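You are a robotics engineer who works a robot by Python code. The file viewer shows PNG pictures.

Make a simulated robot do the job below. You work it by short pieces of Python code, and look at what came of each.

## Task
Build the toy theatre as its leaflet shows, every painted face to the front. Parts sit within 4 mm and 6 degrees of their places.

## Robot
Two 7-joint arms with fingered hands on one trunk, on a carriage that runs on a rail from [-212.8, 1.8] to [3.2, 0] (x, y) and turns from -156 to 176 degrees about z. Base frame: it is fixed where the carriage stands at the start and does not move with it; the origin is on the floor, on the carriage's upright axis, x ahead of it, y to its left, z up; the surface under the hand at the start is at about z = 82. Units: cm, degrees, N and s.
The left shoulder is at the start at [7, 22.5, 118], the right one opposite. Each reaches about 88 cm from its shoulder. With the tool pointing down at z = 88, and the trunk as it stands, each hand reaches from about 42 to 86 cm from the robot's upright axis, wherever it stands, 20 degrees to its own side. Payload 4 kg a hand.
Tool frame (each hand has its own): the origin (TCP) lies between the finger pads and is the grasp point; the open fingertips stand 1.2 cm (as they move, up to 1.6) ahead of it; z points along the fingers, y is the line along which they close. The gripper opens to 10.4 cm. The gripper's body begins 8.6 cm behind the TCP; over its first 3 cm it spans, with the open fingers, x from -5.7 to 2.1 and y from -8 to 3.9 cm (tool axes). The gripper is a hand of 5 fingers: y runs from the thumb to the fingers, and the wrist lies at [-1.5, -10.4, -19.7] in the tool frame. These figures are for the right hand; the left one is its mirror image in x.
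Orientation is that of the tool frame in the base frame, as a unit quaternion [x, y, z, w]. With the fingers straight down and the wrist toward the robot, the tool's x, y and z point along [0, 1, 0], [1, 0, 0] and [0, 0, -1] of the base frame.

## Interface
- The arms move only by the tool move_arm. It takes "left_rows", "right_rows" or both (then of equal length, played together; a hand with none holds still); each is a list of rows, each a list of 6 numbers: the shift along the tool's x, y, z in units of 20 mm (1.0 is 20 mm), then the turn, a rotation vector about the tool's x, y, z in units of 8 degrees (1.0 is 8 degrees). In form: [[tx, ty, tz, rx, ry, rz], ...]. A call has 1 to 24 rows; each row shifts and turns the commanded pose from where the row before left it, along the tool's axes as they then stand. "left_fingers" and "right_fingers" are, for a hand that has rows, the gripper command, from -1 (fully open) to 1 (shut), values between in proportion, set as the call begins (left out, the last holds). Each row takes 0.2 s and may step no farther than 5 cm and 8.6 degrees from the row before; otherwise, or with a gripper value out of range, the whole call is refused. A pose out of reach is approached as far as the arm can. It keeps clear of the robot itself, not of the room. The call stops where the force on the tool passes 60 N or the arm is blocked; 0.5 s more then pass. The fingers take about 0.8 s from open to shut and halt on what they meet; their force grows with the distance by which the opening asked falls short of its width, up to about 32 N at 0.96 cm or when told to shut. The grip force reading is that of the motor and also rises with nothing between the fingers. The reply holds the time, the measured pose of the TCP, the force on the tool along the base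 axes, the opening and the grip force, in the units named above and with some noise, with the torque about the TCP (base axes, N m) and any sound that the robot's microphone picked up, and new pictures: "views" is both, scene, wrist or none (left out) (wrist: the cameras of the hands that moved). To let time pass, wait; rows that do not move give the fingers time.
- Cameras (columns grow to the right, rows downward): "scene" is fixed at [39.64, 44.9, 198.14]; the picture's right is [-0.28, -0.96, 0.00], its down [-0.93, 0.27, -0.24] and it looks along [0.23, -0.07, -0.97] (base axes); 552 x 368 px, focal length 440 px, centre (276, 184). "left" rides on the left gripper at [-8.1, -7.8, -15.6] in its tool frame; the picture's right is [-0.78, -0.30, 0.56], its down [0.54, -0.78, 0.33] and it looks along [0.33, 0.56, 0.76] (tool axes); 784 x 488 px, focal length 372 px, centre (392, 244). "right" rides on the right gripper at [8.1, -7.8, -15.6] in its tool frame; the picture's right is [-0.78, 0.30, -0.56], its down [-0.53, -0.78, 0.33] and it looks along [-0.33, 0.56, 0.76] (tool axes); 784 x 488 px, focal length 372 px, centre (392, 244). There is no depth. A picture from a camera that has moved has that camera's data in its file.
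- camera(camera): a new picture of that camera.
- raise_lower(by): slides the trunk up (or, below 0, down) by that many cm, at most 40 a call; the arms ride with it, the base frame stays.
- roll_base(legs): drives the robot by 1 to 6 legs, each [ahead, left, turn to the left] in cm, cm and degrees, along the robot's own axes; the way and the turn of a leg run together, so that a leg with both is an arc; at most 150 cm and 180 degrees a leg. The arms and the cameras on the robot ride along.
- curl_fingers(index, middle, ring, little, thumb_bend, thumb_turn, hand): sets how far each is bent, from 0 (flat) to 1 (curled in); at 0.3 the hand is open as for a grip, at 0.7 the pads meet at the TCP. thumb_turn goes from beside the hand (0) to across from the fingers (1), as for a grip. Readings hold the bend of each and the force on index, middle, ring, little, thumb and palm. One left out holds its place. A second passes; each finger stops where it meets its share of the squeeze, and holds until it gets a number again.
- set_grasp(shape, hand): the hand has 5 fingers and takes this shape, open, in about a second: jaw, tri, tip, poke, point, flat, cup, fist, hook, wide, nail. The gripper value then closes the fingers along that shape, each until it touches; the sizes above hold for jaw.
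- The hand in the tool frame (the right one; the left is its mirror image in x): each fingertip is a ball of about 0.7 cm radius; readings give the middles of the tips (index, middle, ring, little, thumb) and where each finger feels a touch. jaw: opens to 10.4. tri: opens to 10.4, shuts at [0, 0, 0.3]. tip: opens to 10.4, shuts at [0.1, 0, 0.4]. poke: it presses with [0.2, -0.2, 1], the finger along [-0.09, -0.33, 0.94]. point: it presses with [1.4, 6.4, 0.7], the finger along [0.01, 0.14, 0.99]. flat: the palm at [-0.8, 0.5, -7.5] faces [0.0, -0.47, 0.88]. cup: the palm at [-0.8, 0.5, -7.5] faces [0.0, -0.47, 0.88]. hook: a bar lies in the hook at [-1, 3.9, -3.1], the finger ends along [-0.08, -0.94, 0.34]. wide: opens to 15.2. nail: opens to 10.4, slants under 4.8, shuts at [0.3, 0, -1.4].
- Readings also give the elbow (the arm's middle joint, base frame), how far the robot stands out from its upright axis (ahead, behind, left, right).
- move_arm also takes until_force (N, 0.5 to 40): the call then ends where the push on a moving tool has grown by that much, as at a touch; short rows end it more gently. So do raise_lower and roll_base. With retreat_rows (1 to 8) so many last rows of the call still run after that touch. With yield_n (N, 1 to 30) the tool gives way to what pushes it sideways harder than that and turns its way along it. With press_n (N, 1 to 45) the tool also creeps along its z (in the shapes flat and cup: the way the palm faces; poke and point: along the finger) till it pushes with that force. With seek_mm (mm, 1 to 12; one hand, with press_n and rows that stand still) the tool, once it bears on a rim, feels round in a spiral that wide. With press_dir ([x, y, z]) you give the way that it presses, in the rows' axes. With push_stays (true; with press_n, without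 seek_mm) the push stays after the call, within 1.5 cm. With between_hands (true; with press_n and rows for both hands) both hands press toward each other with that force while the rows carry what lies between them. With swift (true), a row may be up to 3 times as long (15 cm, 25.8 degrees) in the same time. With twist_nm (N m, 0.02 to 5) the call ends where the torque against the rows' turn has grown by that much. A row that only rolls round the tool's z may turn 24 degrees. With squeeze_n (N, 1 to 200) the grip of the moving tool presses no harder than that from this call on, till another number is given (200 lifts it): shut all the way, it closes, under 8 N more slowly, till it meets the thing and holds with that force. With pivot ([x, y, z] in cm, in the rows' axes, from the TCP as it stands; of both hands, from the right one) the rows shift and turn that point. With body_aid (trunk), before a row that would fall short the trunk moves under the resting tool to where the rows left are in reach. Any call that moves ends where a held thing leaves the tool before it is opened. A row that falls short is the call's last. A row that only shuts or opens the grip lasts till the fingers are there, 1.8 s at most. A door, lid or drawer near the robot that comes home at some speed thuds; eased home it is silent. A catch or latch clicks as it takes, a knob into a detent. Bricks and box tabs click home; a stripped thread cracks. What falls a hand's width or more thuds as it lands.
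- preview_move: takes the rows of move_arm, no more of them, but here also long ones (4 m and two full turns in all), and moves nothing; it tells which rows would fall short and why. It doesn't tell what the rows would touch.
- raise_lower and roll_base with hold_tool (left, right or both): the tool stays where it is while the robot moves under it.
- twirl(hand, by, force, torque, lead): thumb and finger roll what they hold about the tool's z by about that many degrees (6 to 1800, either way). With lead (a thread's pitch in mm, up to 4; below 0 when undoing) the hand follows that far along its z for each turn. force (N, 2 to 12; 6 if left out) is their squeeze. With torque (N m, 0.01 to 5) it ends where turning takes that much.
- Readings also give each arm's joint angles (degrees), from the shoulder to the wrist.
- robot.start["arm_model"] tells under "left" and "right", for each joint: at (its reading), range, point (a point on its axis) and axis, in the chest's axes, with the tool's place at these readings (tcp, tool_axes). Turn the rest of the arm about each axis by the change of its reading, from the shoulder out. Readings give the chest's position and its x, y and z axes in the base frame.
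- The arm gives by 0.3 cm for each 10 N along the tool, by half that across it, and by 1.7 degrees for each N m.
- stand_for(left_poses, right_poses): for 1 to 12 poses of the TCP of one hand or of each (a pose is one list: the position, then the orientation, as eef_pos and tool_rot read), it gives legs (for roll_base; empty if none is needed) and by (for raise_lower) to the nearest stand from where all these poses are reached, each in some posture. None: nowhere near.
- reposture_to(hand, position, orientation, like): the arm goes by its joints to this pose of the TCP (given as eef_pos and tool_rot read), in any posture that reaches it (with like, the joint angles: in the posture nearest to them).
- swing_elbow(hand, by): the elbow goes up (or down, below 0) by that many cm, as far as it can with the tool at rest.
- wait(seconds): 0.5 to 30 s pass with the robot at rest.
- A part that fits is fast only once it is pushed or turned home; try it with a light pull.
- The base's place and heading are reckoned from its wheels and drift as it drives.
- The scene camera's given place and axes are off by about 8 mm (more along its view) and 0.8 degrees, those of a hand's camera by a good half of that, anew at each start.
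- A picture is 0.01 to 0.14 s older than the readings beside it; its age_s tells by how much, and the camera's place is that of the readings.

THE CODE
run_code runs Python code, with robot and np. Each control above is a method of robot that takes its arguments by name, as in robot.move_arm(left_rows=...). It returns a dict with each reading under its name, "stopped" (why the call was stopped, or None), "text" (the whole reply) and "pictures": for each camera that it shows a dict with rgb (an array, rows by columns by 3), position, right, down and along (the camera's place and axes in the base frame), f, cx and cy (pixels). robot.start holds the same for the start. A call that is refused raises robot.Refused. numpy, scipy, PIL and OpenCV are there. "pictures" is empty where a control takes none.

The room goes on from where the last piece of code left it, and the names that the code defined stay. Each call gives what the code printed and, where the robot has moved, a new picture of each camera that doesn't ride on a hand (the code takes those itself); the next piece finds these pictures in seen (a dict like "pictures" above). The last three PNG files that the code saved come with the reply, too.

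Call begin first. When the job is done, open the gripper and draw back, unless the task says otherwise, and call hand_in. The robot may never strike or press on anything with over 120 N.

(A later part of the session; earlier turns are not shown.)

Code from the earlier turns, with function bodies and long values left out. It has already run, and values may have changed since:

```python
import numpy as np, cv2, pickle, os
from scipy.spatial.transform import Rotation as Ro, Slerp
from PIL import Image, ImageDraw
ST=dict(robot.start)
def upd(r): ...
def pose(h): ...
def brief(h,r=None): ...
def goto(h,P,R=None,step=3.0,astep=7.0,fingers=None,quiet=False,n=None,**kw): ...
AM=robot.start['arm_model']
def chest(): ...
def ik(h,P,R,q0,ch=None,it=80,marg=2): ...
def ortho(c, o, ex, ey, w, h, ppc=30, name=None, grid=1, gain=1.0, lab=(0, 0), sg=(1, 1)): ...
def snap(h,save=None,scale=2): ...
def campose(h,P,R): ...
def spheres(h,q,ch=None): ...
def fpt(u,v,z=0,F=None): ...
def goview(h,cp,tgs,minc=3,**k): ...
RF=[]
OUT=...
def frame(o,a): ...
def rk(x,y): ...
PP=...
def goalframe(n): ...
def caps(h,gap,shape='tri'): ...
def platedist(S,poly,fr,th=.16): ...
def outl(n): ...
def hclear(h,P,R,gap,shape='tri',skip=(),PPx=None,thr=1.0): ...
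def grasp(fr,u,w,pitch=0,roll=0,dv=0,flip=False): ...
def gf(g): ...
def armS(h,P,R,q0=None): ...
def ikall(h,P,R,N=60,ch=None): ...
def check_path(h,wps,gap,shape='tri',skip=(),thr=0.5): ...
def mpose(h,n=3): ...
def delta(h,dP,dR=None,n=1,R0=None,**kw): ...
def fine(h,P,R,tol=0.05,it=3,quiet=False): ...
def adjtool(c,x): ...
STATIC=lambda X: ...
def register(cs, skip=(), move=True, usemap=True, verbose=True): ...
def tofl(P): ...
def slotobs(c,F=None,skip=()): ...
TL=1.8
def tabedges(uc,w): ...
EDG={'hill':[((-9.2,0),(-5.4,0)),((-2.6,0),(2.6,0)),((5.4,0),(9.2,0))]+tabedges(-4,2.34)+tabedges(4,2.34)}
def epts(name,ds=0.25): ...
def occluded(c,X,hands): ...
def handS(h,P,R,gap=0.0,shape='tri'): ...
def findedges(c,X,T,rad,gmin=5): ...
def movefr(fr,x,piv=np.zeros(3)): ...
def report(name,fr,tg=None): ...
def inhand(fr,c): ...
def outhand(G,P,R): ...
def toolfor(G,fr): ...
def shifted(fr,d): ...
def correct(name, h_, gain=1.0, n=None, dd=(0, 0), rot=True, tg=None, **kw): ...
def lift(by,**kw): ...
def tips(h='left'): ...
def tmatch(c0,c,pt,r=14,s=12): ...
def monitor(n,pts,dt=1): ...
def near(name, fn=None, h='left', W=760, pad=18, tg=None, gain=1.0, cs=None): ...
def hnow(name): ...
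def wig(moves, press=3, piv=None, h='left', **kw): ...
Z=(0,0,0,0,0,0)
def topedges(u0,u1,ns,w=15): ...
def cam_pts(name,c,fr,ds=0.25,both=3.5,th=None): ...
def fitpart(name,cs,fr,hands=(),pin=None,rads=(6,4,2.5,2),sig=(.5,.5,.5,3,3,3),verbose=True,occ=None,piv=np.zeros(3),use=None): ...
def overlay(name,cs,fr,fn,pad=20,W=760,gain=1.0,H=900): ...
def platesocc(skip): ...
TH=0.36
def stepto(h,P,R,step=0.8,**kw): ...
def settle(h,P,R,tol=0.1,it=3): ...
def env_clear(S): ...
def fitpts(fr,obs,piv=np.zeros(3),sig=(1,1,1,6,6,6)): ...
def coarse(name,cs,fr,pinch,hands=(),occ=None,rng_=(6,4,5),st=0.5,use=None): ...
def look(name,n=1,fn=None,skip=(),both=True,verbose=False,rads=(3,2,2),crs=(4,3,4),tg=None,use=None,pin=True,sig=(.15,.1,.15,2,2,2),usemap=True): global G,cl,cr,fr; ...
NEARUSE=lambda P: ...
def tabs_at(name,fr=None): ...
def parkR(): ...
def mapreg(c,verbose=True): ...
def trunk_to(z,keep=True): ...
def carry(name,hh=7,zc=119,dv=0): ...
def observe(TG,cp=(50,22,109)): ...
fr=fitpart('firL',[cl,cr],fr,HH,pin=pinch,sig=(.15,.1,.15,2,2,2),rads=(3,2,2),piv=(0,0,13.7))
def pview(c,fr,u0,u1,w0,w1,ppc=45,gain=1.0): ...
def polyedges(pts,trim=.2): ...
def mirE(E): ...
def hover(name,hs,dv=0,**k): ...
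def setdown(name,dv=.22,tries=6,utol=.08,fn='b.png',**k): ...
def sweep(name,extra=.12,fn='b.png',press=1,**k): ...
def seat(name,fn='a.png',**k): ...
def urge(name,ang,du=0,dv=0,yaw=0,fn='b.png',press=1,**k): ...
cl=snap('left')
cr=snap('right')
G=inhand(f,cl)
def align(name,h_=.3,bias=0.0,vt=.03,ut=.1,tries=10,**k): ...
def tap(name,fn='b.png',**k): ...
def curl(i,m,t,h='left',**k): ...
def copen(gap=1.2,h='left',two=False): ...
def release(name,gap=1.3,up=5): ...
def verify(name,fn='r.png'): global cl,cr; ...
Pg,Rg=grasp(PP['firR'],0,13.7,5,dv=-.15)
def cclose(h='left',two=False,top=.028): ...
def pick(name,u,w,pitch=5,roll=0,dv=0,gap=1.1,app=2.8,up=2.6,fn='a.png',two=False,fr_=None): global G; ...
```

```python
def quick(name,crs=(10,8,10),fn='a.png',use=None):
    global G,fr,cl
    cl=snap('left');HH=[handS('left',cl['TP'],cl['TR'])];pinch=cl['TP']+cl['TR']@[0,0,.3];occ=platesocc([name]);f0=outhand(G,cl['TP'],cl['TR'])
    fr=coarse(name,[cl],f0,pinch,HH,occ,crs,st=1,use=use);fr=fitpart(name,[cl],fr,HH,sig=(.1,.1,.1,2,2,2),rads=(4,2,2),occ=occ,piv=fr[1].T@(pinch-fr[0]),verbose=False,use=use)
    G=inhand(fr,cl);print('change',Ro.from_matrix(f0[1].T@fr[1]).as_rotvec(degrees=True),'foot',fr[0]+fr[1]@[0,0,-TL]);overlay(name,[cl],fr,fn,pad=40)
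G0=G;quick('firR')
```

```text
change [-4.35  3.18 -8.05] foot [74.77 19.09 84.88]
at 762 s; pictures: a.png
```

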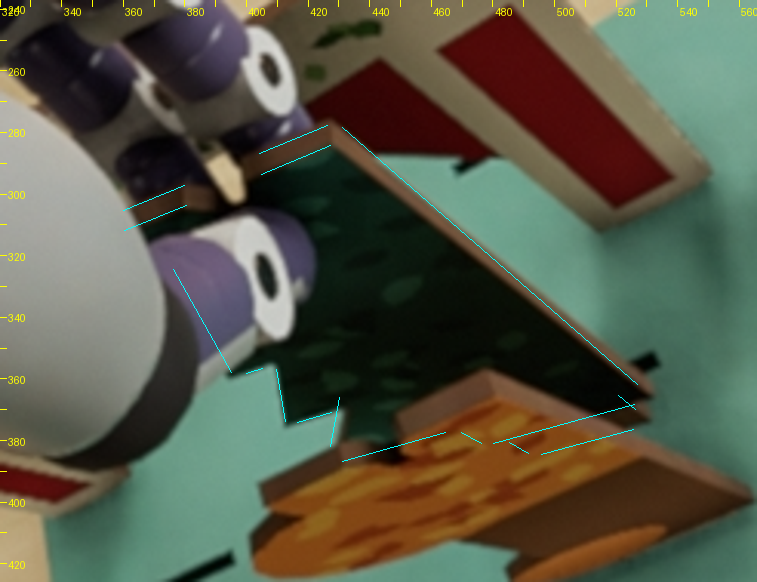

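```python
def observe(TG,cp=(48,22,110),dz=7):
    So=spheres('left',ST['left_joint angles']);So=np.r_[So,So-[0,0,dz,0]]
    if goview('right',cp,TG,jit=2.5,minc=3,So=So): print('observer',campose('right',*pose('right'))[0])
carry('firR',7,dv=-.4)
observe([fpt(u,2.25,z) for u in(-5,13) for z in(0,22)]+[fpt(-8,-7,0)],cp=(46,22,108))
look('firR',crs=(4,4,5),pin=False,sig=(.2,.2,.2,2,2,2),fn='a.png',verbose=True)
hover('firR',[6.5,3.5,1.5],pin=False,crs=(2,2,3));overlay('firR',[cl,cr],fr,'b.png',pad=40);tips()
```

```text
left pos [ 75.69  18.18 118.97] F [-0.7, -0.1, -0.4] M [-0.03, 0.02, 0.0] gap 0.0 ff [9.0, 5.5, 0.1, 0.1, 14.4, 0.1] stop None
left at [ 71.43  48.55 107.36] err [0.12 0.07 0.03] aerr 0.1 F [-0.7, -0.4, 0.1] gap 0.0 stop None
views 17 6
right at [ 63.45  29.28 103.97] err [ 0.23 -0.25 -0.01] aerr 0.4 F [-0.5, 0.5, 0.1] gap 10.19 stop None
observer [ 47.5   18.16 107.66]
reg: slots [4, 8] map [272, 39] rms [0.08, 0.14] floor d [ 0.01  0.    0.   -0.01] views [[0.01, 0.03, -0.08, -0.02, -0.08, -0.05], [0.01, 0.01, 0.05, -0.06, -0.02, -0.08]]
  left n 112 per edge {0: -0.1, 2: -1.1, 3: 0.0, 4: 0.0, 5: 0.2, 6: 1.0, 7: -0.2, 8: -0.1, 9: 0.7, 11: 1.5, 12: -0.2, 13: 0.1, 100: 0.2}
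  right n 137 per edge {0: -0.2, 1: 0.2, 2: 0.1, 3: -0.1, 4: -0.3, 5: -0.4, 6: 0.2, 7: -0.1, 8: -0.2, 9: 1.1, 10: -0.6, 11: 0.2, 12: 0.5, 13: 0.4}
firR tab tip du,dv,h [ 0.27 -0.25  7.36] tilt(u) roll(v) yaw [ 0.75 -0.68  0.54]
firR tab tip du,dv,h [0.12 0.03 6.44] tilt(u) roll(v) yaw [ 0.27 -0.21 -0.01]
firR tab tip du,dv,h [-0.08  0.05  3.52] tilt(u) roll(v) yaw [-0.05  0.18  0.24]
firR tab tip du,dv,h [-0.05 -0.11  1.43] tilt(u) roll(v) yaw [-0.11  0.22  0.02]
785.4 [[-0.86, 0.4, 0.19], [1.21, 0.7, 0.22]] [0.09, -0.86, 0.12] [[-0.9, 0.05, 0.19], [1.17, 0.33, 0.15], None, None, [0.0, -0.32, 0.18]] [9.2, 5.5, 0.0, 0.1, 14.6, 0.0] [0.71, 0.7, 1.0, 1.0, 0.67, 1.0]
at 785 s; pictures: scene, a.png, b.png
```

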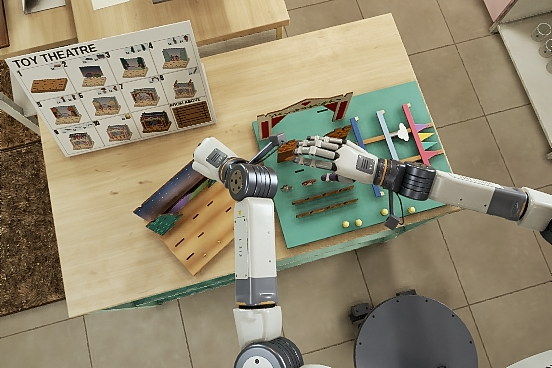

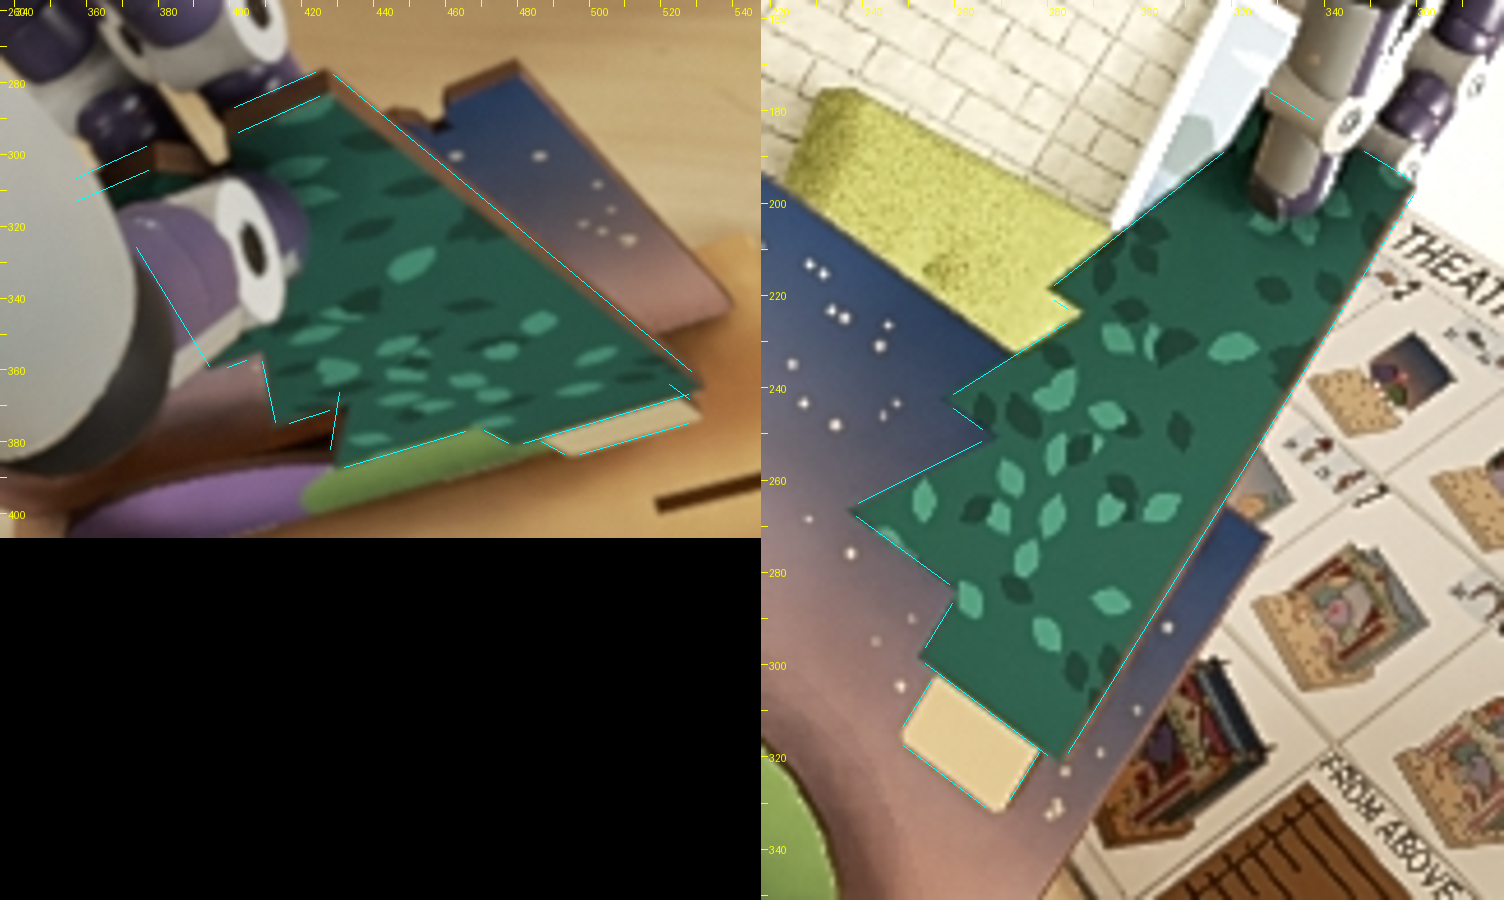

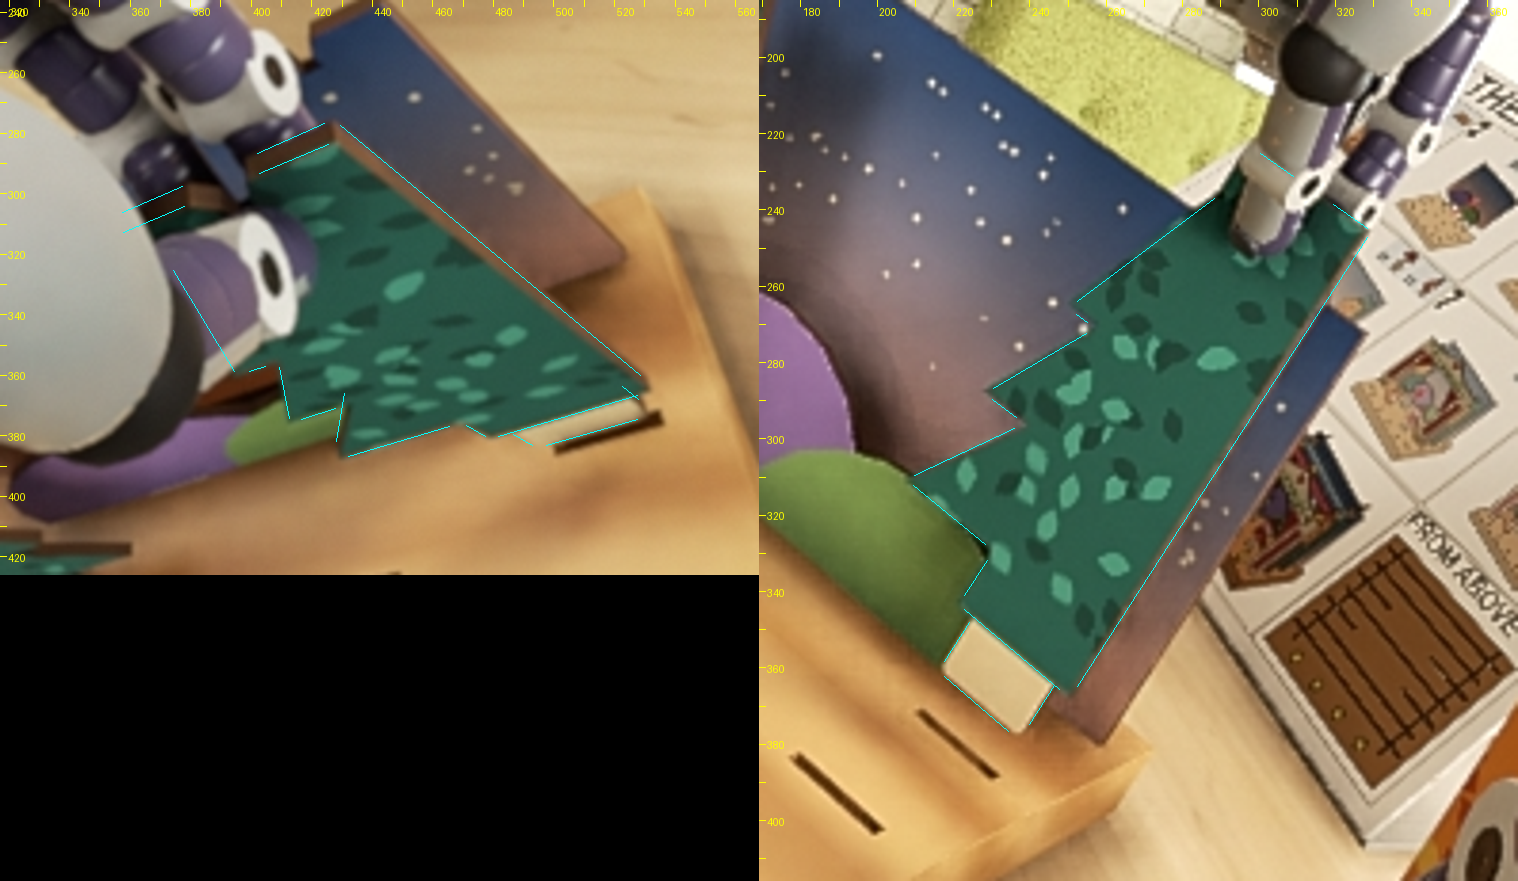

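```python
def seat(name,fn='a.png',force=4,**k):
    b,a=report(name,fr)
    wig([Z]*12,3)
    wig([Z]*5,force);b,a=look(name,use=lambda P:P[:,2]>.05,crs=None,fn=fn,**k);return b[2]<-1.58
def insert(name,biases=(0,-.035,.035,-.06,.06),**k):
    k.setdefault('pin',False)
    print('final clearance',hclear('left',*toolfor(G,goalframe(name)),0.9,skip=[name]))
    for bs in biases:
        if not align(name,bias=bs,**k): print('not aligned')
        if tap(name,**k): return seat(name,**k)
        lift(.35);look(name,use=NEARUSE,crs=None,**k)
    return False
okk=insert('firR');print(okk)
```

```text
final clearance {}
firR tab tip du,dv,h [ 0.09 -0.08  0.53] tilt(u) roll(v) yaw [-0.43 -0.11  0.05]
firR tab tip du,dv,h [ 0.02 -0.01  0.33] tilt(u) roll(v) yaw [-0.44 -0.04  0.09]
tap False [0.7, 0.4, 0.3]
firR tab tip du,dv,h [-0.04 -0.03 -0.47] tilt(u) roll(v) yaw [-0.56  0.17  0.03]
firR tab tip du,dv,h [-0.04 -0.03 -0.47] tilt(u) roll(v) yaw [-0.56  0.17  0.03]
moved [-0.01 -0.1  -1.35] F [-0.17 -0.13 -0.07] M [-0.02  0.01 -0.01] None
moved [-0.01 -0.02 -0.01] F [ 0.34 -0.34  3.6 ] M [-0.    0.01  0.04] None
firR tab tip du,dv,h [-0.1   0.11 -1.75] tilt(u) roll(v) yaw [0.3  0.56 1.28]
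True
at 794 s; pictures: scene, b.png, a.png
```

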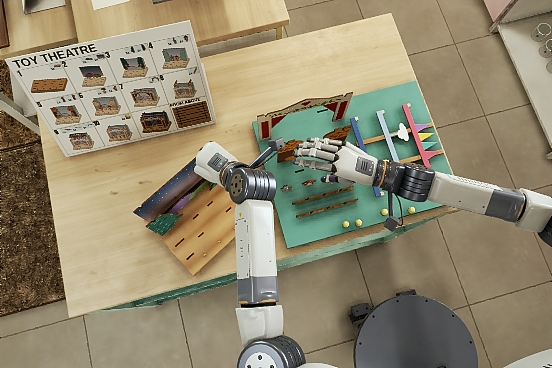

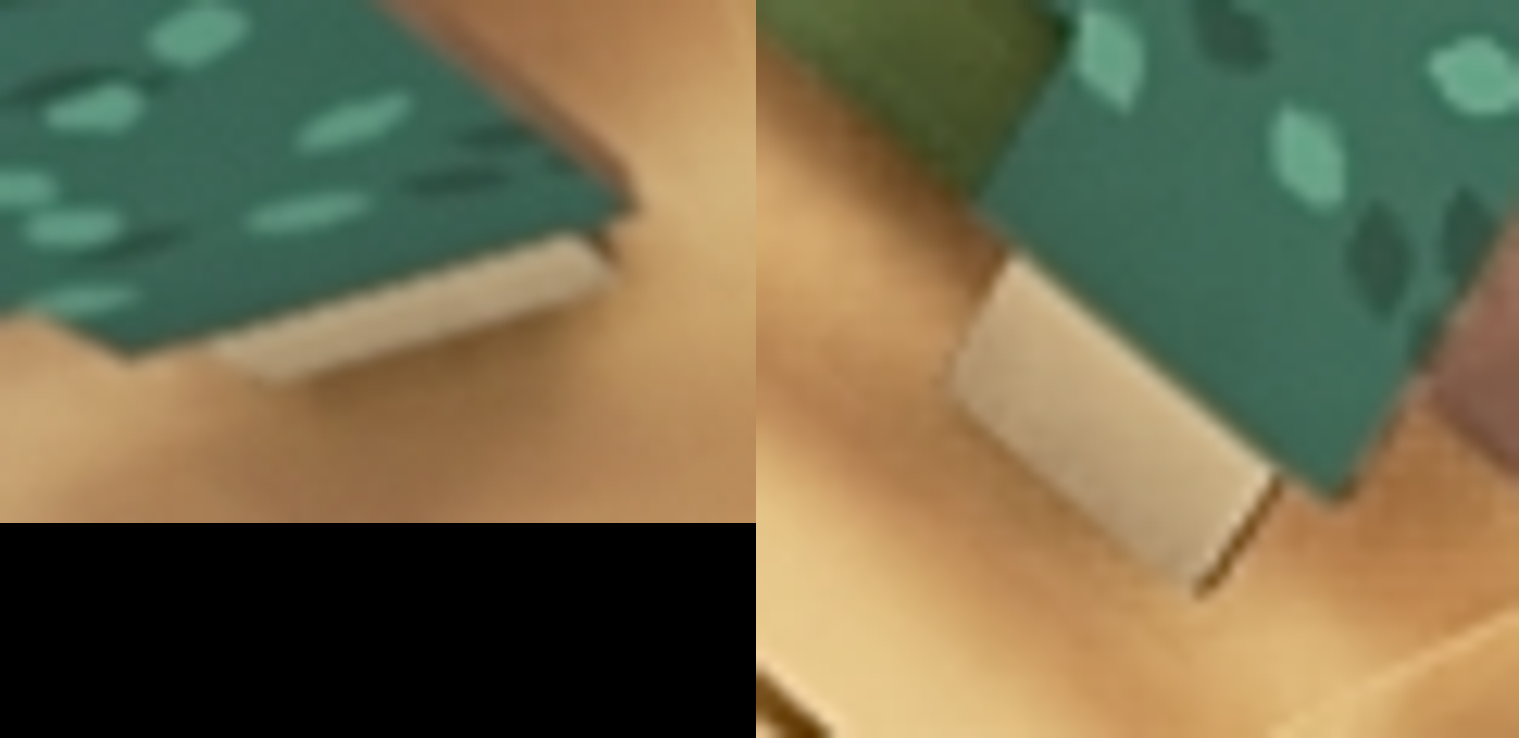

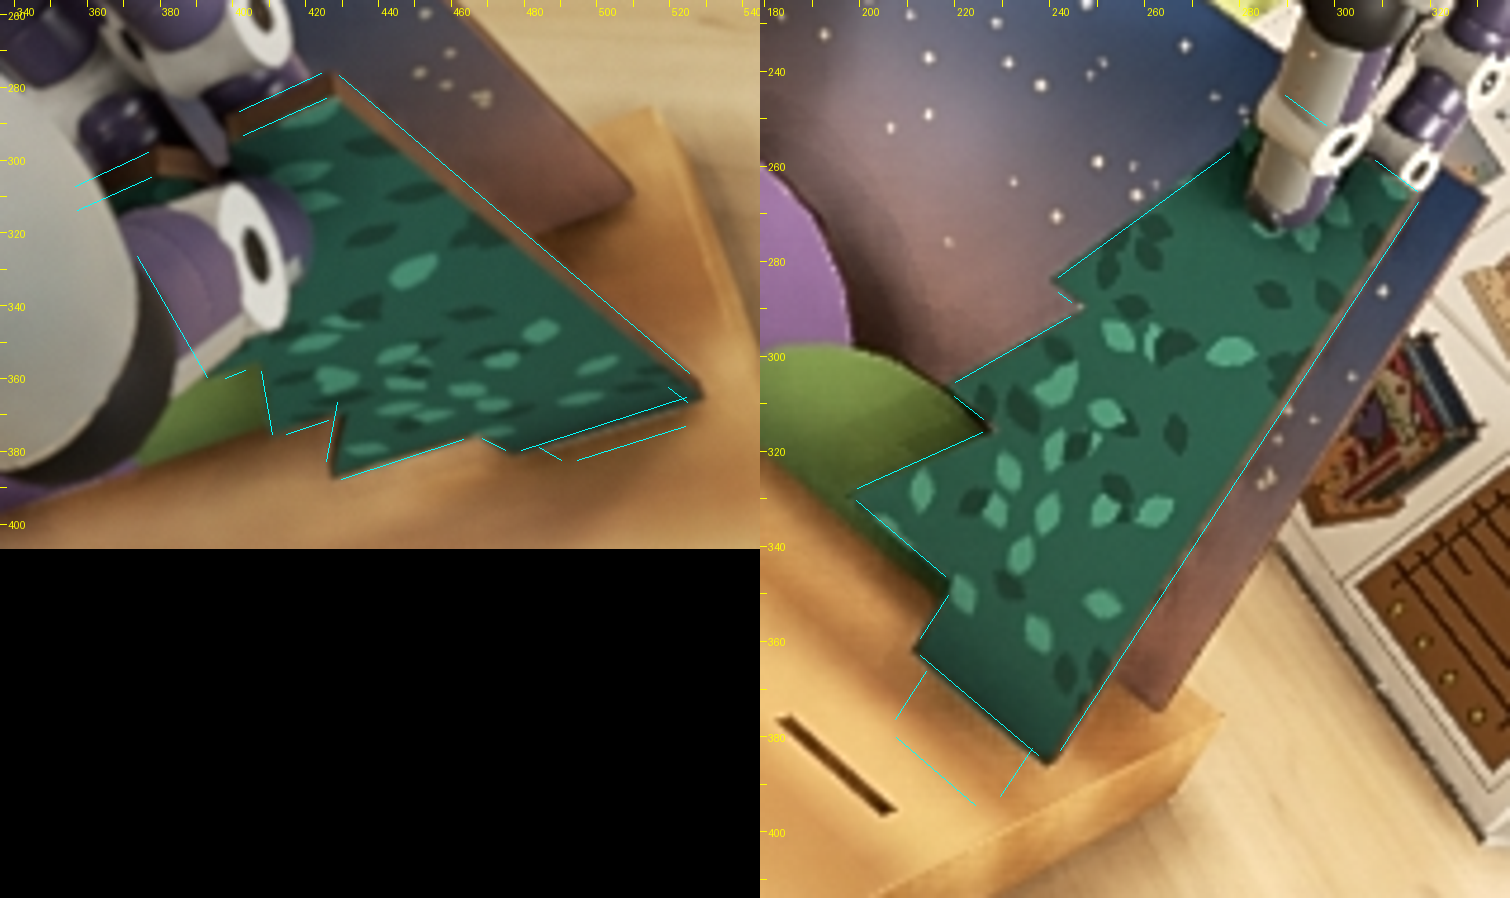

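```python
release('firR'); verify('firR')
import inspect
```

```text
left pos [71.91 48.85 98.02] F [-0.6, 0.7, -0.2] M [-0.01, -0.01, 0.0] gap 1.5 ff [0.0, 0.1, 0.1, 0.0, 0.0, 0.1] stop None
left pos [ 71.79  48.88 102.96] F [-0.1, -0.6, -0.5] M [-0.02, 0.0, 0.03] gap 1.49 ff [0.0, 0.0, 0.0, 0.0, 0.0, 0.0] stop None
firR tab tip du,dv,h [ 0.01  0.02 -1.79] tilt(u) roll(v) yaw [ 0.06 -0.61 -0.42]
at 800 s; pictures: scene, r.png
```

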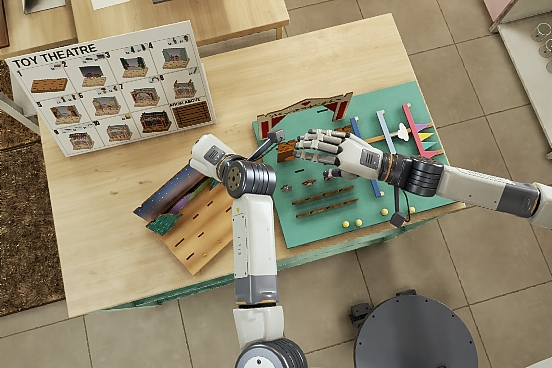

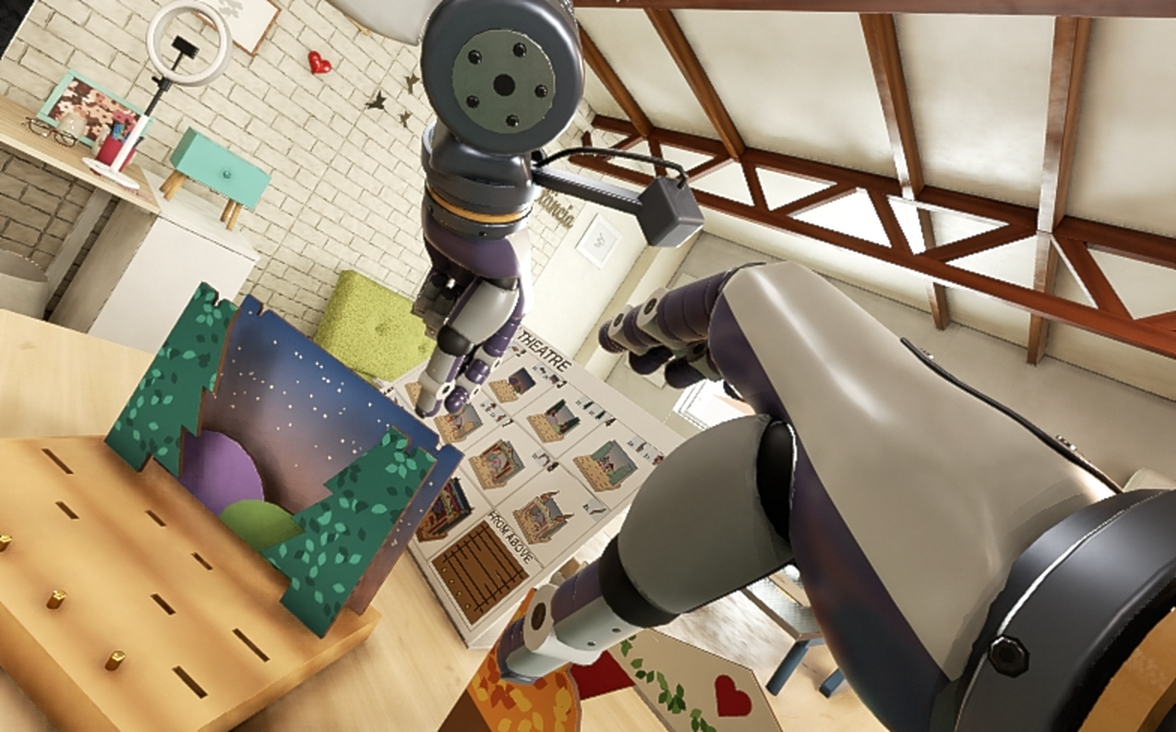

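```python
ims=[]
for c in RF:
    ims.append(np.hstack([pview(c,PP[n],-3,3,-.5,6.5,ppc=55) for n in ('rabbit','mush','house','fox')]))
Image.fromarray(np.vstack([ims[0],ims[3]])).save('a.png')
print(NEARUSE(np.array([[0,0,w] for w in (-1,0,2,4,6,8,10)])))
```

```text
[False  True  True  True  True  True  True]
at 800 s; pictures: a.png
```

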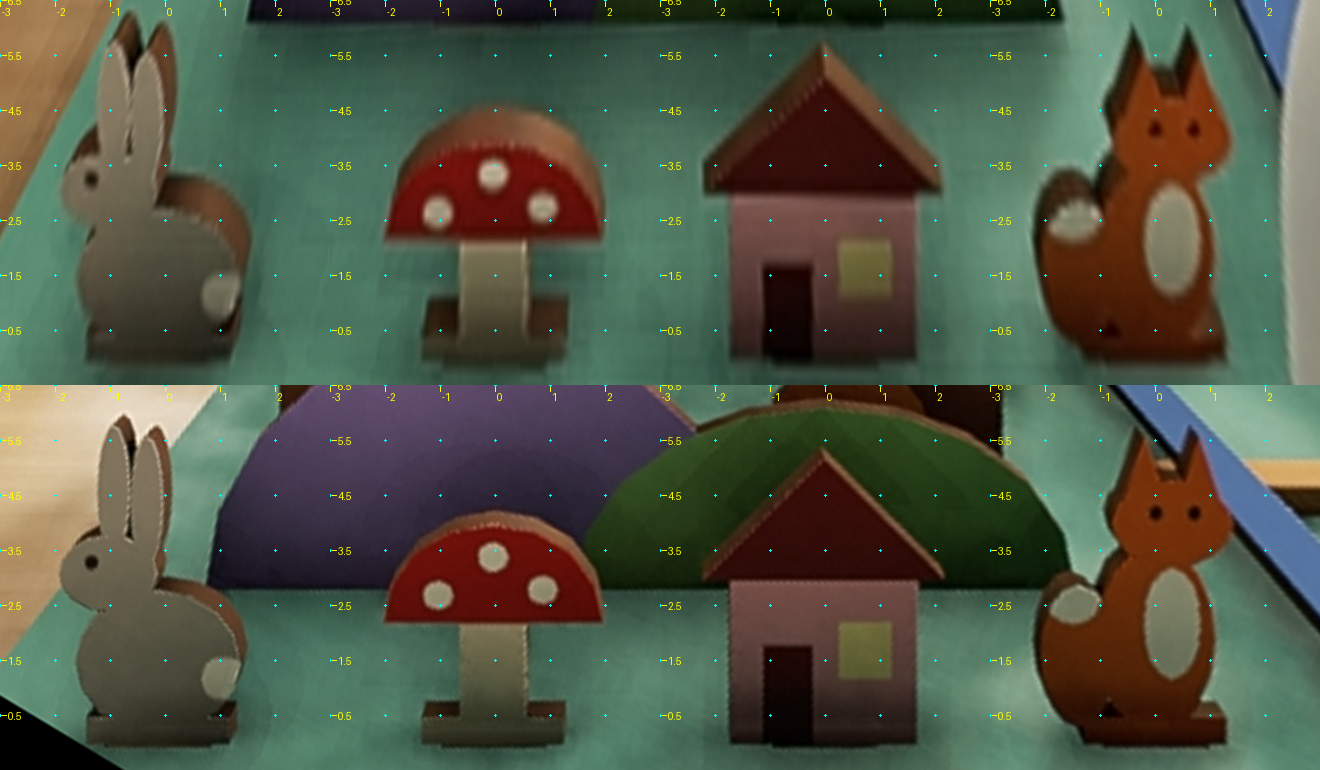

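```python
c=RF[3]
def pv2(c,fr,u0,u1,w0,w1,ppc=110,gain=1.4):
    o,M=fr;return ortho(c,o+M@[u0,-TH/2,w1],M[:,0],-M[:,2],u1-u0,w1-w0,ppc,lab=(u0,w1),sg=(1,-1),gain=gain,grid=.5)
Image.fromarray(np.hstack([pv2(c,PP[n],-2.5,2.5,-.5,6,ppc=130) for n in ('rabbit','mush')])).save('a.png')
Image.fromarray(np.hstack([pv2(c,PP[n],-2.5,2.5,-.5,6,ppc=130) for n in ('house','fox')])).save('b.png')
```

```text
at 800 s; pictures: a.png, b.png
```

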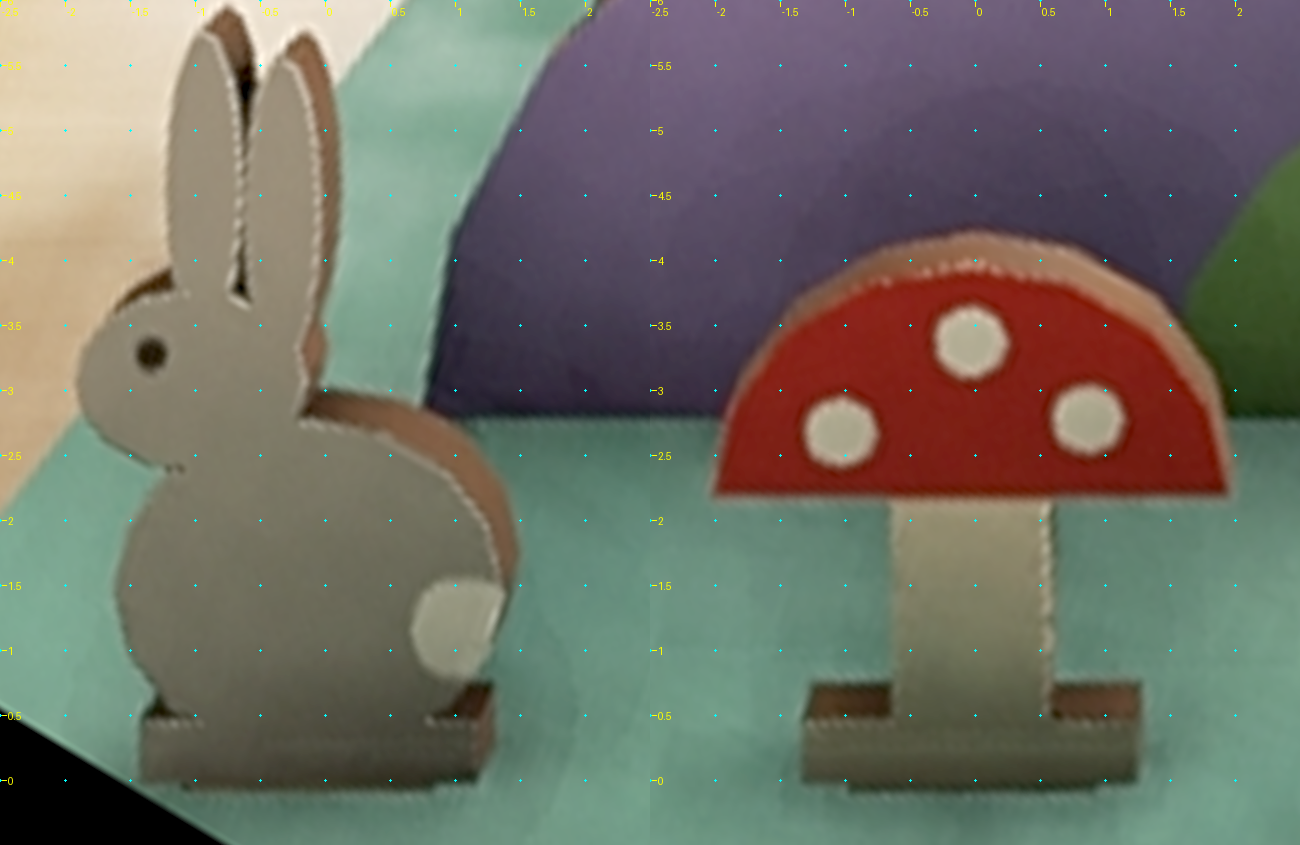

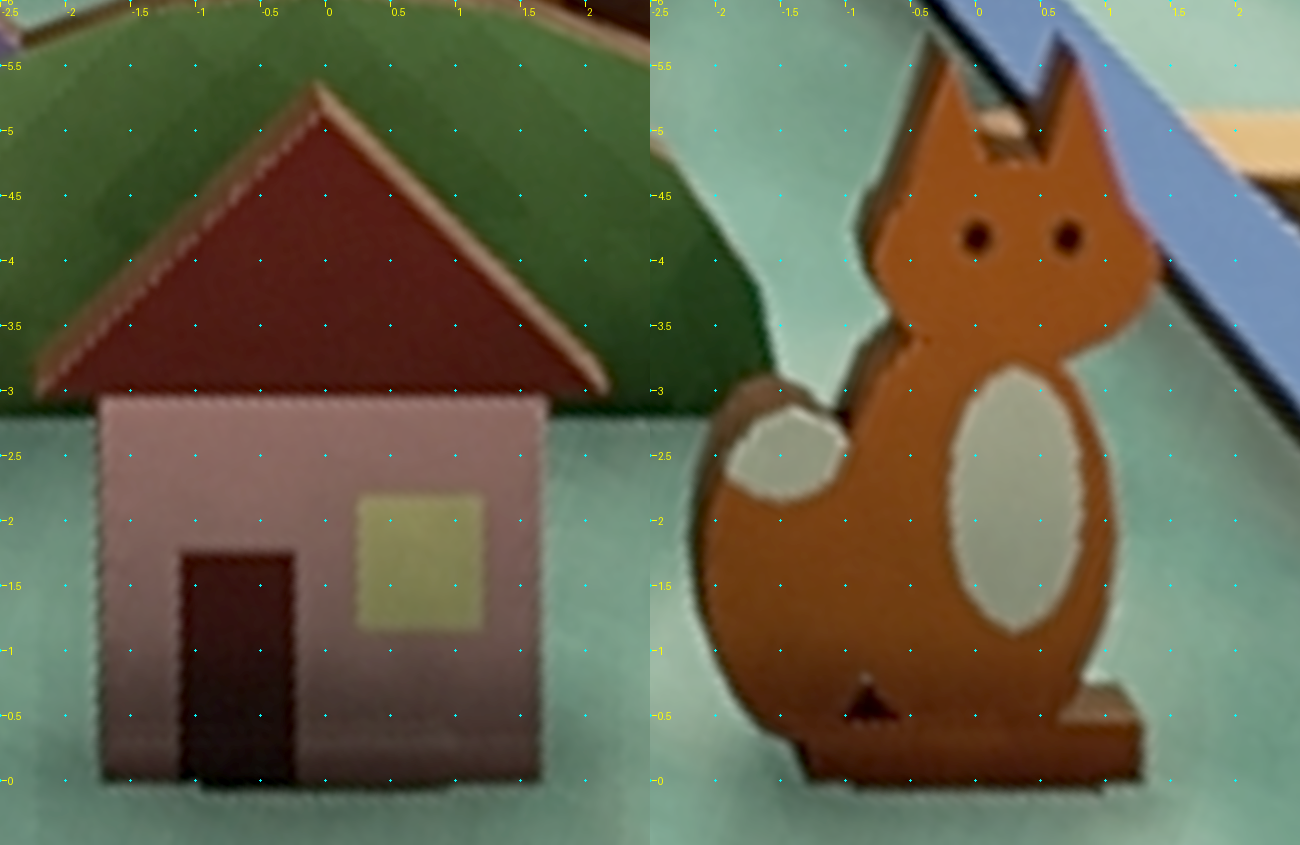

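```python
def arc(cu,cw,a,b,t0,t1,n,p=False):
    t=np.radians(np.linspace(t0,t1,n+1));k=1/np.cos(np.radians(t1-t0)/n/2)**.5;P=np.c_[cu+a*k*np.cos(t),cw+b*k*np.sin(t)].tolist()
    E=polyedges(P,trim=.03);return [e+('p',) for e in E] if p else E
def pp(E): return [tuple(e)+('p',) for e in E]
def plinth(l=True,r=True,h=.45):
    E=[((-1.2,0),(-.95,0)),((.95,0),(1.2,0))]
    if r:E+=[((1.3,.08),(1.3,h-.08))]
    if l:E+=[((-1.3,h-.08),(-1.3,.08))]
    return E
TB=tabedges(0,1.74)
EDG['rabbit']=plinth()+arc(0,1.4,1.5,1.4,10,88,4)+arc(0,1.4,1.5,1.4,140,215,4)+arc(-.9,3.05,.9,.7,110,255,5)+arc(-.8,4.6,.28,1.17,110,215,3)+arc(-.2,4.4,.28,1.17,-45,70,3)+arc(1.2,1.17,.4,.4,100,260,3,True)+TB
EDG['mush']=plinth()+[((1.2,.45),(.7,.45)),((-.7,.45),(-1.2,.45)),((.6,.7),(.6,2.0)),((-.6,2.0),(-.6,.7)),((.75,2.2),(1.85,2.2)),((-1.85,2.2),(-.75,2.2)),((-.5,2.2),(.5,2.2),'p')]+arc(0,2.2,2,1.8,3,177,8)+sum([arc(u,w,.28,.28,0,360,6,True) for u,w in((-1,2.68),(0,3.37),(.9,2.78))],[])+TB
EDG['house']=[((-1.6,0),(-.95,0)),((.95,0),(1.6,0))]+polyedges([(1.7,0),(1.7,3)],.15)+polyedges([(2.2,3),(0,5.2),(-2.2,3)],.2)+polyedges([(-1.7,3),(-1.7,0)],.15)+[((-1.55,3),(1.55,3),'p')]+pp(polyedges([(-.2,0),(-.2,1.78),(-1.1,1.78),(-1.1,0)],.12))+pp(polyedges([(.27,1.18),(1.25,1.18),(1.25,2.2),(.27,2.2),(.27,1.18)],.12))+TB
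EDG['fox']=plinth(l=False)+[((1.2,.45),(.8,.45))]+arc(0,1.8,1.1,1.7,-38,50,4)+arc(.3,4,1.1,.8,-65,20,3)+polyedges([(1.17,4.45),(.78,5.6),(.5,4.8)],.12)+polyedges([(.08,4.8),(-.2,5.6),(-.57,4.45)],.12)+arc(.3,4,1.1,.8,155,220,2)+arc(-1.4,1.6,.7,1.3,100,250,6)+arc(.3,2.17,.5,1.02,0,360,10,True)+TB
PP['rabbit']=shifted(PP['rabbit'],[-.12,0,0])
OUT['rabbit']=np.array([[-1.3,0],[1.3,0],[1.5,1.4],[1.1,2.4],[.05,2.85],[.08,5],[-.2,5.6],[-.8,5.8],[-1.08,5],[-1.08,3.75],[-1.8,3.3],[-1.75,2.7],[-1.1,2.4],[-1.5,1.4]])
ims=[]
for n in('rabbit','mush','house','fox'):
    f=fitpart(n,[RF[3],RF[0],RF[2]],PP[n],sig=(.2,.2,.05,.3,.3,.3),rads=(3,2,2),use=lambda P:P[:,2]>-.01,verbose=False)
    print(n,f[0],f[0]-PP[n][0]);overlay(n,[RF[3]],f,'t.png',pad=8,W=400,H=520,gain=1.3);ims.append(np.array(Image.open('t.png').resize((400,520))))
    PP[n]=(np.r_[f[0][:2],84.2],PP[n][1])
Image.fromarray(np.hstack(ims)).save('a.png')
def minclear(h,P,R,gap,shape,PPx,skip=()):
    d=hclear(h,P,R,gap,shape,skip,PPx,thr=9);k=min(d,key=lambda n:d[n][0]);return k,d[k]
def selfclear(h,P,R,gap,shape,name,fr):
    C=caps(h,gap,shape);C=C[C[:,2]<-2.2];S=np.c_[P+C[:,:3]@R.T,C[:,3]];return platedist(S,outl(name),fr).min()
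order=['back','hill','firL','firR','rabbit','house','treeL','treeR','fox','mush','arch']
def stagePP(name):
    i=order.index(name);return {n:(goalframe(n) if j<i else PP[n]) for j,n in enumerate(order)}|{k:PP[k] for k in('rail1','rail2')}
def evalgrasp(name,u,w,roll,shape='tri',gap=1.1,pitch=5,h='left'):
    X=stagePP(name);out=[]
    for f in(PP[name],goalframe(name)):
        P,R=grasp(f,u,w,pitch,roll);out.append(min((minclear(h,P+[0,0,dz],R,gap,shape,X,[name]) for dz in(0,1,2,4,6,8,10)),key=lambda x:x[1][0]))
    return out,round(selfclear(h,P,R,gap,shape,name,f),2)
for name,u,w in(('rabbit',.15,2.0),('house',0,3.5)):
    for roll in(-10,0,10,15,20,25,30): print(name,roll,evalgrasp(name,u,w,roll))
```

```text
rabbit [64.28 33.95 84.21] [-0.04 -0.02  0.01]
mush [64.24 27.96 84.21] [-0.02  0.03  0.01]
house [64.16 21.97 84.21] [-0.05  0.04  0.01]
fox [64.13 15.95 84.21] [-0.03  0.    0.01]
rabbit -10 ([('rail1', (1.35, [-0.1, -1.9, -1.0])), ('firL', (-0.8, [3.2, 2.5, -4.2]))], np.float64(1.54))
rabbit 0 ([('rail1', (1.32, [-0.1, -1.9, -1.0])), ('firL', (-0.67, [3.1, 2.5, -3.5]))], np.float64(1.07))
rabbit 10 ([('rail1', (1.28, [-0.1, -1.9, -1.0])), ('hill', (0.11, [1.0, 3.8, -3.1]))], np.float64(0.56))
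rabbit 15 ([('rail1', (1.26, [-0.1, -1.9, -1.0])), ('hill', (0.13, [1.0, 3.8, -3.1]))], np.float64(0.4))
rabbit 20 ([('rail1', (1.24, [-0.2, -2.0, -1.3])), ('hill', (0.16, [1.0, 3.8, -3.1]))], np.float64(0.35))
rabbit 25 ([('rail1', (1.2, [-0.2, -2.0, -1.3])), ('hill', (0.19, [1.0, 3.6, -2.8]))], np.float64(0.43))
rabbit 30 ([('rail1', (1.16, [-0.2, -2.0, -1.3])), ('hill', (0.2, [1.0, 3.6, -2.8]))], np.float64(0.59))
house -10 ([('rail1', (2.1, [0.0, -1.3, 0.3])), ('rabbit', (1.08, [4.4, 0.9, -4.4]))], np.float64(1.65))
house 0 ([('rail1', (2.09, [0.0, -1.3, 0.3])), ('firR', (0.99, [-1.0, 2.3, -1.2]))], np.float64(1.66))
house 10 ([('rail1', (2.09, [-0.0, -1.4, 0.0])), ('firR', (0.46, [-1.3, 3.0, -4.9]))], np.float64(1.72))
house 15 ([('rail1', (2.09, [-0.0, -1.4, 0.0])), ('firR', (-0.05, [-1.3, 3.0, -5.3]))], np.float64(1.76))
house 20 ([('rail1', (2.09, [-0.0, -1.4, 0.0])), ('firR', (-0.63, [-1.4, 3.0, -8.0]))], np.float64(1.79))
house 25 ([('rail1', (2.08, [-0.0, -1.4, 0.0])), ('firR', (-0.9, [-1.4, 3.0, -8.0]))], np.float64(1.82))
house 30 ([('rail1', (2.07, [-0.0, -1.4, 0.0])), ('firR', (-0.9, [-1.4, 3.0, -8.0]))], np.float64(1.84))
at 800 s; pictures: t.png, a.png
```

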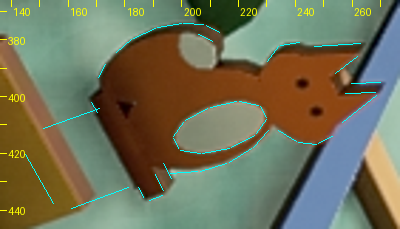

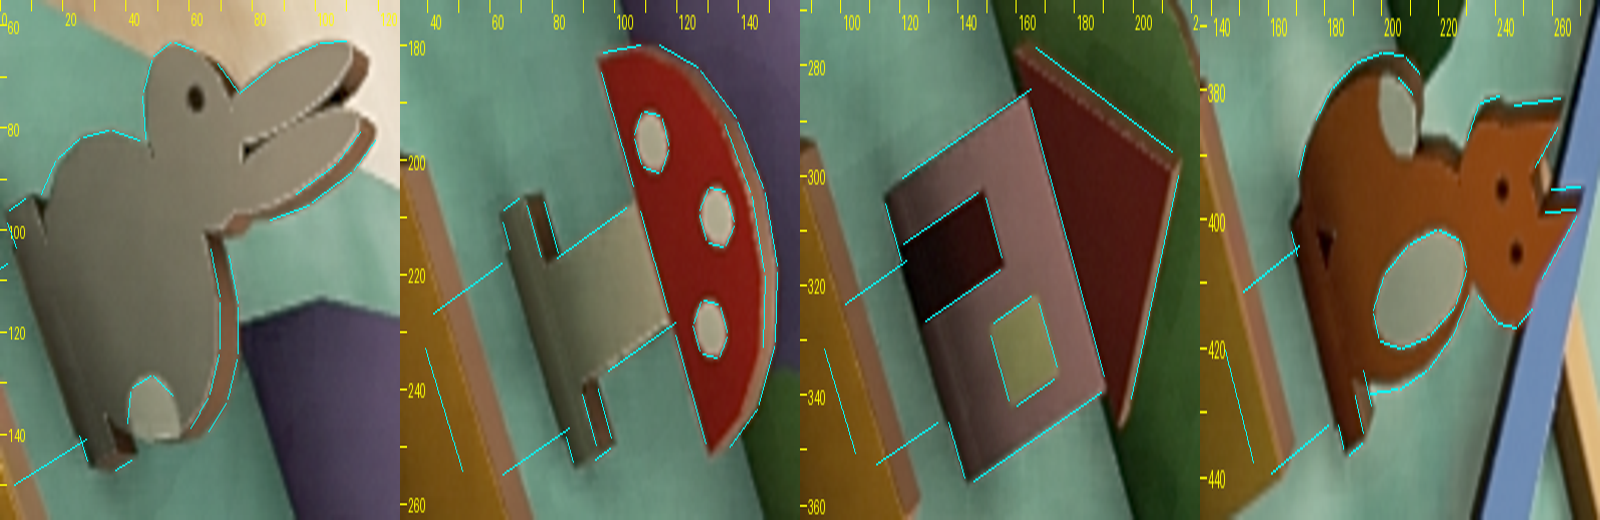

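```python
import matplotlib
```

```text
Traceback (most recent call last):
  File "code112", line 1, in <module>
    import matplotlib
ModuleNotFoundError: No module named 'matplotlib'
at 800 s; pictures: none, as the robot has not moved
```

```python
tips()
def inside(name,u,w): return cv2.pointPolygonTest(np.array(outl(name),np.float32),(float(u),float(w)),True)
def search(name,us,ws,rolls,h='left',top=6):
    out=[];sx=1 if h=='left' else -1
    for shape in('tri','tip'):
        L=[]
        for u in us:
            for w in ws:
                for roll in rolls:
                    o,M=PP[name];P,R=grasp(PP[name],u,w,5,roll)
                    cps=[[-.6*sx,0,.35],[0,0,.35]]+([[1.1*sx,0,.35]] if shape=='tri' else [])
                    ins=min(inside(name,*(M.T@(P+R@c-o))[[0,2]]) for c in cps)
                    if ins<.33:continue
                    (a,b),s=evalgrasp(name,u,w,roll,shape,gap=1.0,h=h)
                    L.append((round(min(a[1][0],b[1][0],s+.1),2),u,w,roll,round(ins,2),a[0],a[1][0],b[0],b[1][0],float(s)))
        L.sort(key=lambda x:-x[0]);print(name,shape,h)
        for l in L[:top]:print('  ',l)
search('rabbit',[-.9,-.6,-.3,0,.3],[2.0,2.3,2.6,3.0],[5,10,15,20,25])
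search('house',[-.3,0,.3],[3.5,3.8],[-10,-5,0,5])
```

```text
799.7 [[-0.63, 1.53, 0.38], [1.12, 1.42, 0.4]] [0.02, -1.45, 0.3] [None, [1.17, 0.31, 0.25], None, None, [-0.15, -0.35, 0.21]] [0.0, 0.0, 0.0, 0.0, 0.0, 0.0] [0.64, 0.65, 1.0, 1.0, 0.65, 1.0]
rabbit tri left
   (0.4, -0.3, 2.6, 25, 0.39, 'rail1', 1.61, 'hill', 0.4, 1.03)
   (0.34, 0.3, 2.3, 25, 0.37, 'rail1', 1.41, 'hill', 0.34, 0.75)
   (0.31, 0.3, 2.3, 20, 0.33, 'rail1', 1.44, 'hill', 0.31, 0.63)
   (0.3, 0, 2.3, 25, 0.37, 'rail1', 1.41, 'hill', 0.3, 0.71)
   (0.23, 0.3, 2.0, 25, 0.41, 'rail1', 1.23, 'hill', 0.23, 0.46)
   (0.22, -0.3, 2.6, 20, 0.33, 'rail1', 1.65, 'firL', 0.22, 1.06)
rabbit tip left
   (np.float64(0.32), 0.3, 2.3, 25, 0.37, 'rail1', 1.41, 'firL', 0.96, 0.22)
   (np.float64(0.2), 0.3, 2.0, 25, 0.48, 'rail1', 1.23, 'hill', 0.87, 0.1)
   (np.float64(0.07), 0.3, 2.3, 20, 0.33, 'rail1', 1.44, 'firL', 0.54, -0.03)
   (np.float64(0.05), 0, 2.3, 25, 0.53, 'rail1', 1.41, 'firL', 0.71, -0.05)
   (np.float64(0.0), -0.9, 3.0, 25, 0.42, 'rail1', 2.0, 'firL', 0.29, -0.1)
   (np.float64(-0.05), 0.3, 2.0, 20, 0.44, 'rail1', 1.27, 'firL', 0.6, -0.15)
house tri left
   (1.28, 0, 3.8, -10, 0.39, 'rail1', 2.3, 'firR', 1.28, 1.72)
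   (1.15, 0, 3.5, -5, 0.52, 'rail1', 2.14, 'firR', 1.15, 1.62)
   (1.08, 0, 3.5, -10, 0.59, 'rail1', 2.14, 'rabbit', 1.08, 1.62)
   (1.0, -0.3, 3.5, -10, 0.38, 'rail1', 2.14, 'rabbit', 1.0, 1.66)
   (0.99, 0, 3.5, 0, 0.45, 'rail1', 2.14, 'firR', 0.99, 1.63)
   (0.98, 0.3, 3.5, -10, 0.53, 'rail1', 2.14, 'firR', 0.98, 1.62)
house tip left
   (np.float64(1.58), -0.3, 3.8, -5, 0.79, 'rail1', 2.3, 'rabbit', 1.79, 1.48)
   (np.float64(1.48), -0.3, 3.8, 0, 0.82, 'rail1', 2.3, 'hill', 1.95, 1.38)
   (np.float64(1.39), -0.3, 3.8, 5, 0.82, 'rail1', 2.3, 'firR', 1.55, 1.29)
   (np.float64(1.39), 0, 3.8, -5, 0.57, 'rail1', 2.3, 'rabbit', 1.88, 1.29)
   (np.float64(1.36), -0.3, 3.5, -5, 0.99, 'rail1', 2.14, 'rabbit', 1.51, 1.26)
   (1.36, 0, 3.8, -10, 0.54, 'rail1', 2.3, 'rabbit', 1.36, 1.37)
at 800 s; pictures: none, as the robot has not moved
```

```python
parkR()
Pg,Rg=grasp(PP['rabbit'],.2,2.3,5,22);Pq,Rq=grasp(goalframe('rabbit'),.2,2.3,5,22)
for P,R in((Pg,Rg),(Pq,Rq)):
    q,e=ik('left',P,R,ST['left_joint angles']);print(q.round(0),e)
print(np.array(AM['left']['range']).T, ST['chest'] if 'chest' in ST else chest()[0])
P0,R0=pose('left');W=[(P0,R0),(P0+[-3,0,5],R0),(Pg+[0,0,20],Rg),(Pg+[0,0,9],Rg),(Pg+[0,0,4],Rg)]
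print(check_path('left',W,1.5,thr=2))
```

```text
[ 39.  45. -66.  84.   8. -56.  51.] 0.00023488441347254874
[ 42.  50. -59.  56.  19. -48.  51.] 0.007128654009969523
[[ -66.  -23. -147.    2. -164. -115. -172.]
 [ 170.  147.  147.  144.  164.  115.  172.]] [  3.03   0.04 134.69]
{'rabbit': (0.76, [0.0, -1.5, 0.3], [64.3, 33.6, 90.8])}
at 804 s; pictures: scene
```

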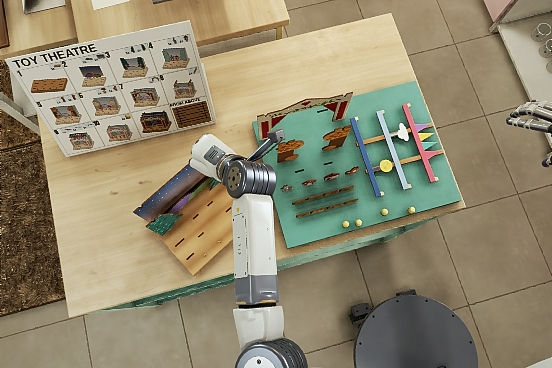

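```python
for P,R in W[1:4]: goto('left',P,R,step=2,astep=5)
copen(1.1)
def rackfit(name,fn='a.png',cs=None):
    cs=cs or [snap('left')];cl=cs[0]
    f=fitpart(name,cs,PP[name],[handS('left',cl['TP'],cl['TR'],1.2)],sig=(.2,.2,.03,.3,.3,.3),rads=(4,2,2),occ=platesocc([name]),use=lambda P:P[:,2]>-.01,verbose=False)
    print(name,'seen offset',f[0]-PP[name][0]);overlay(name,cs,f,fn,pad=30);return f
f=rackfit('rabbit');print(ST['left_joint angles'])
```

```text
left at [ 69.    48.79 107.8 ] err [ 0.18 -0.11 -0.16] aerr 0.1 F [0.1, -0.2, -0.9] gap 1.49 stop None
left at [ 64.09  33.76 106.86] err [-0.16  0.14  0.04] aerr 0.1 F [0.3, 0.5, -0.6] gap 1.49 stop None
left at [64.32 33.66 95.91] err [0.07 0.04 0.09] aerr 0.1 F [0.1, -0.8, 0.0] gap 1.49 stop None
rabbit seen offset [-0.02 -0.    0.  ]
[44.5, 50.5, -63.2, 96.0, 16.5, -65.5, 45.2]
at 810 s; pictures: scene, a.png
```

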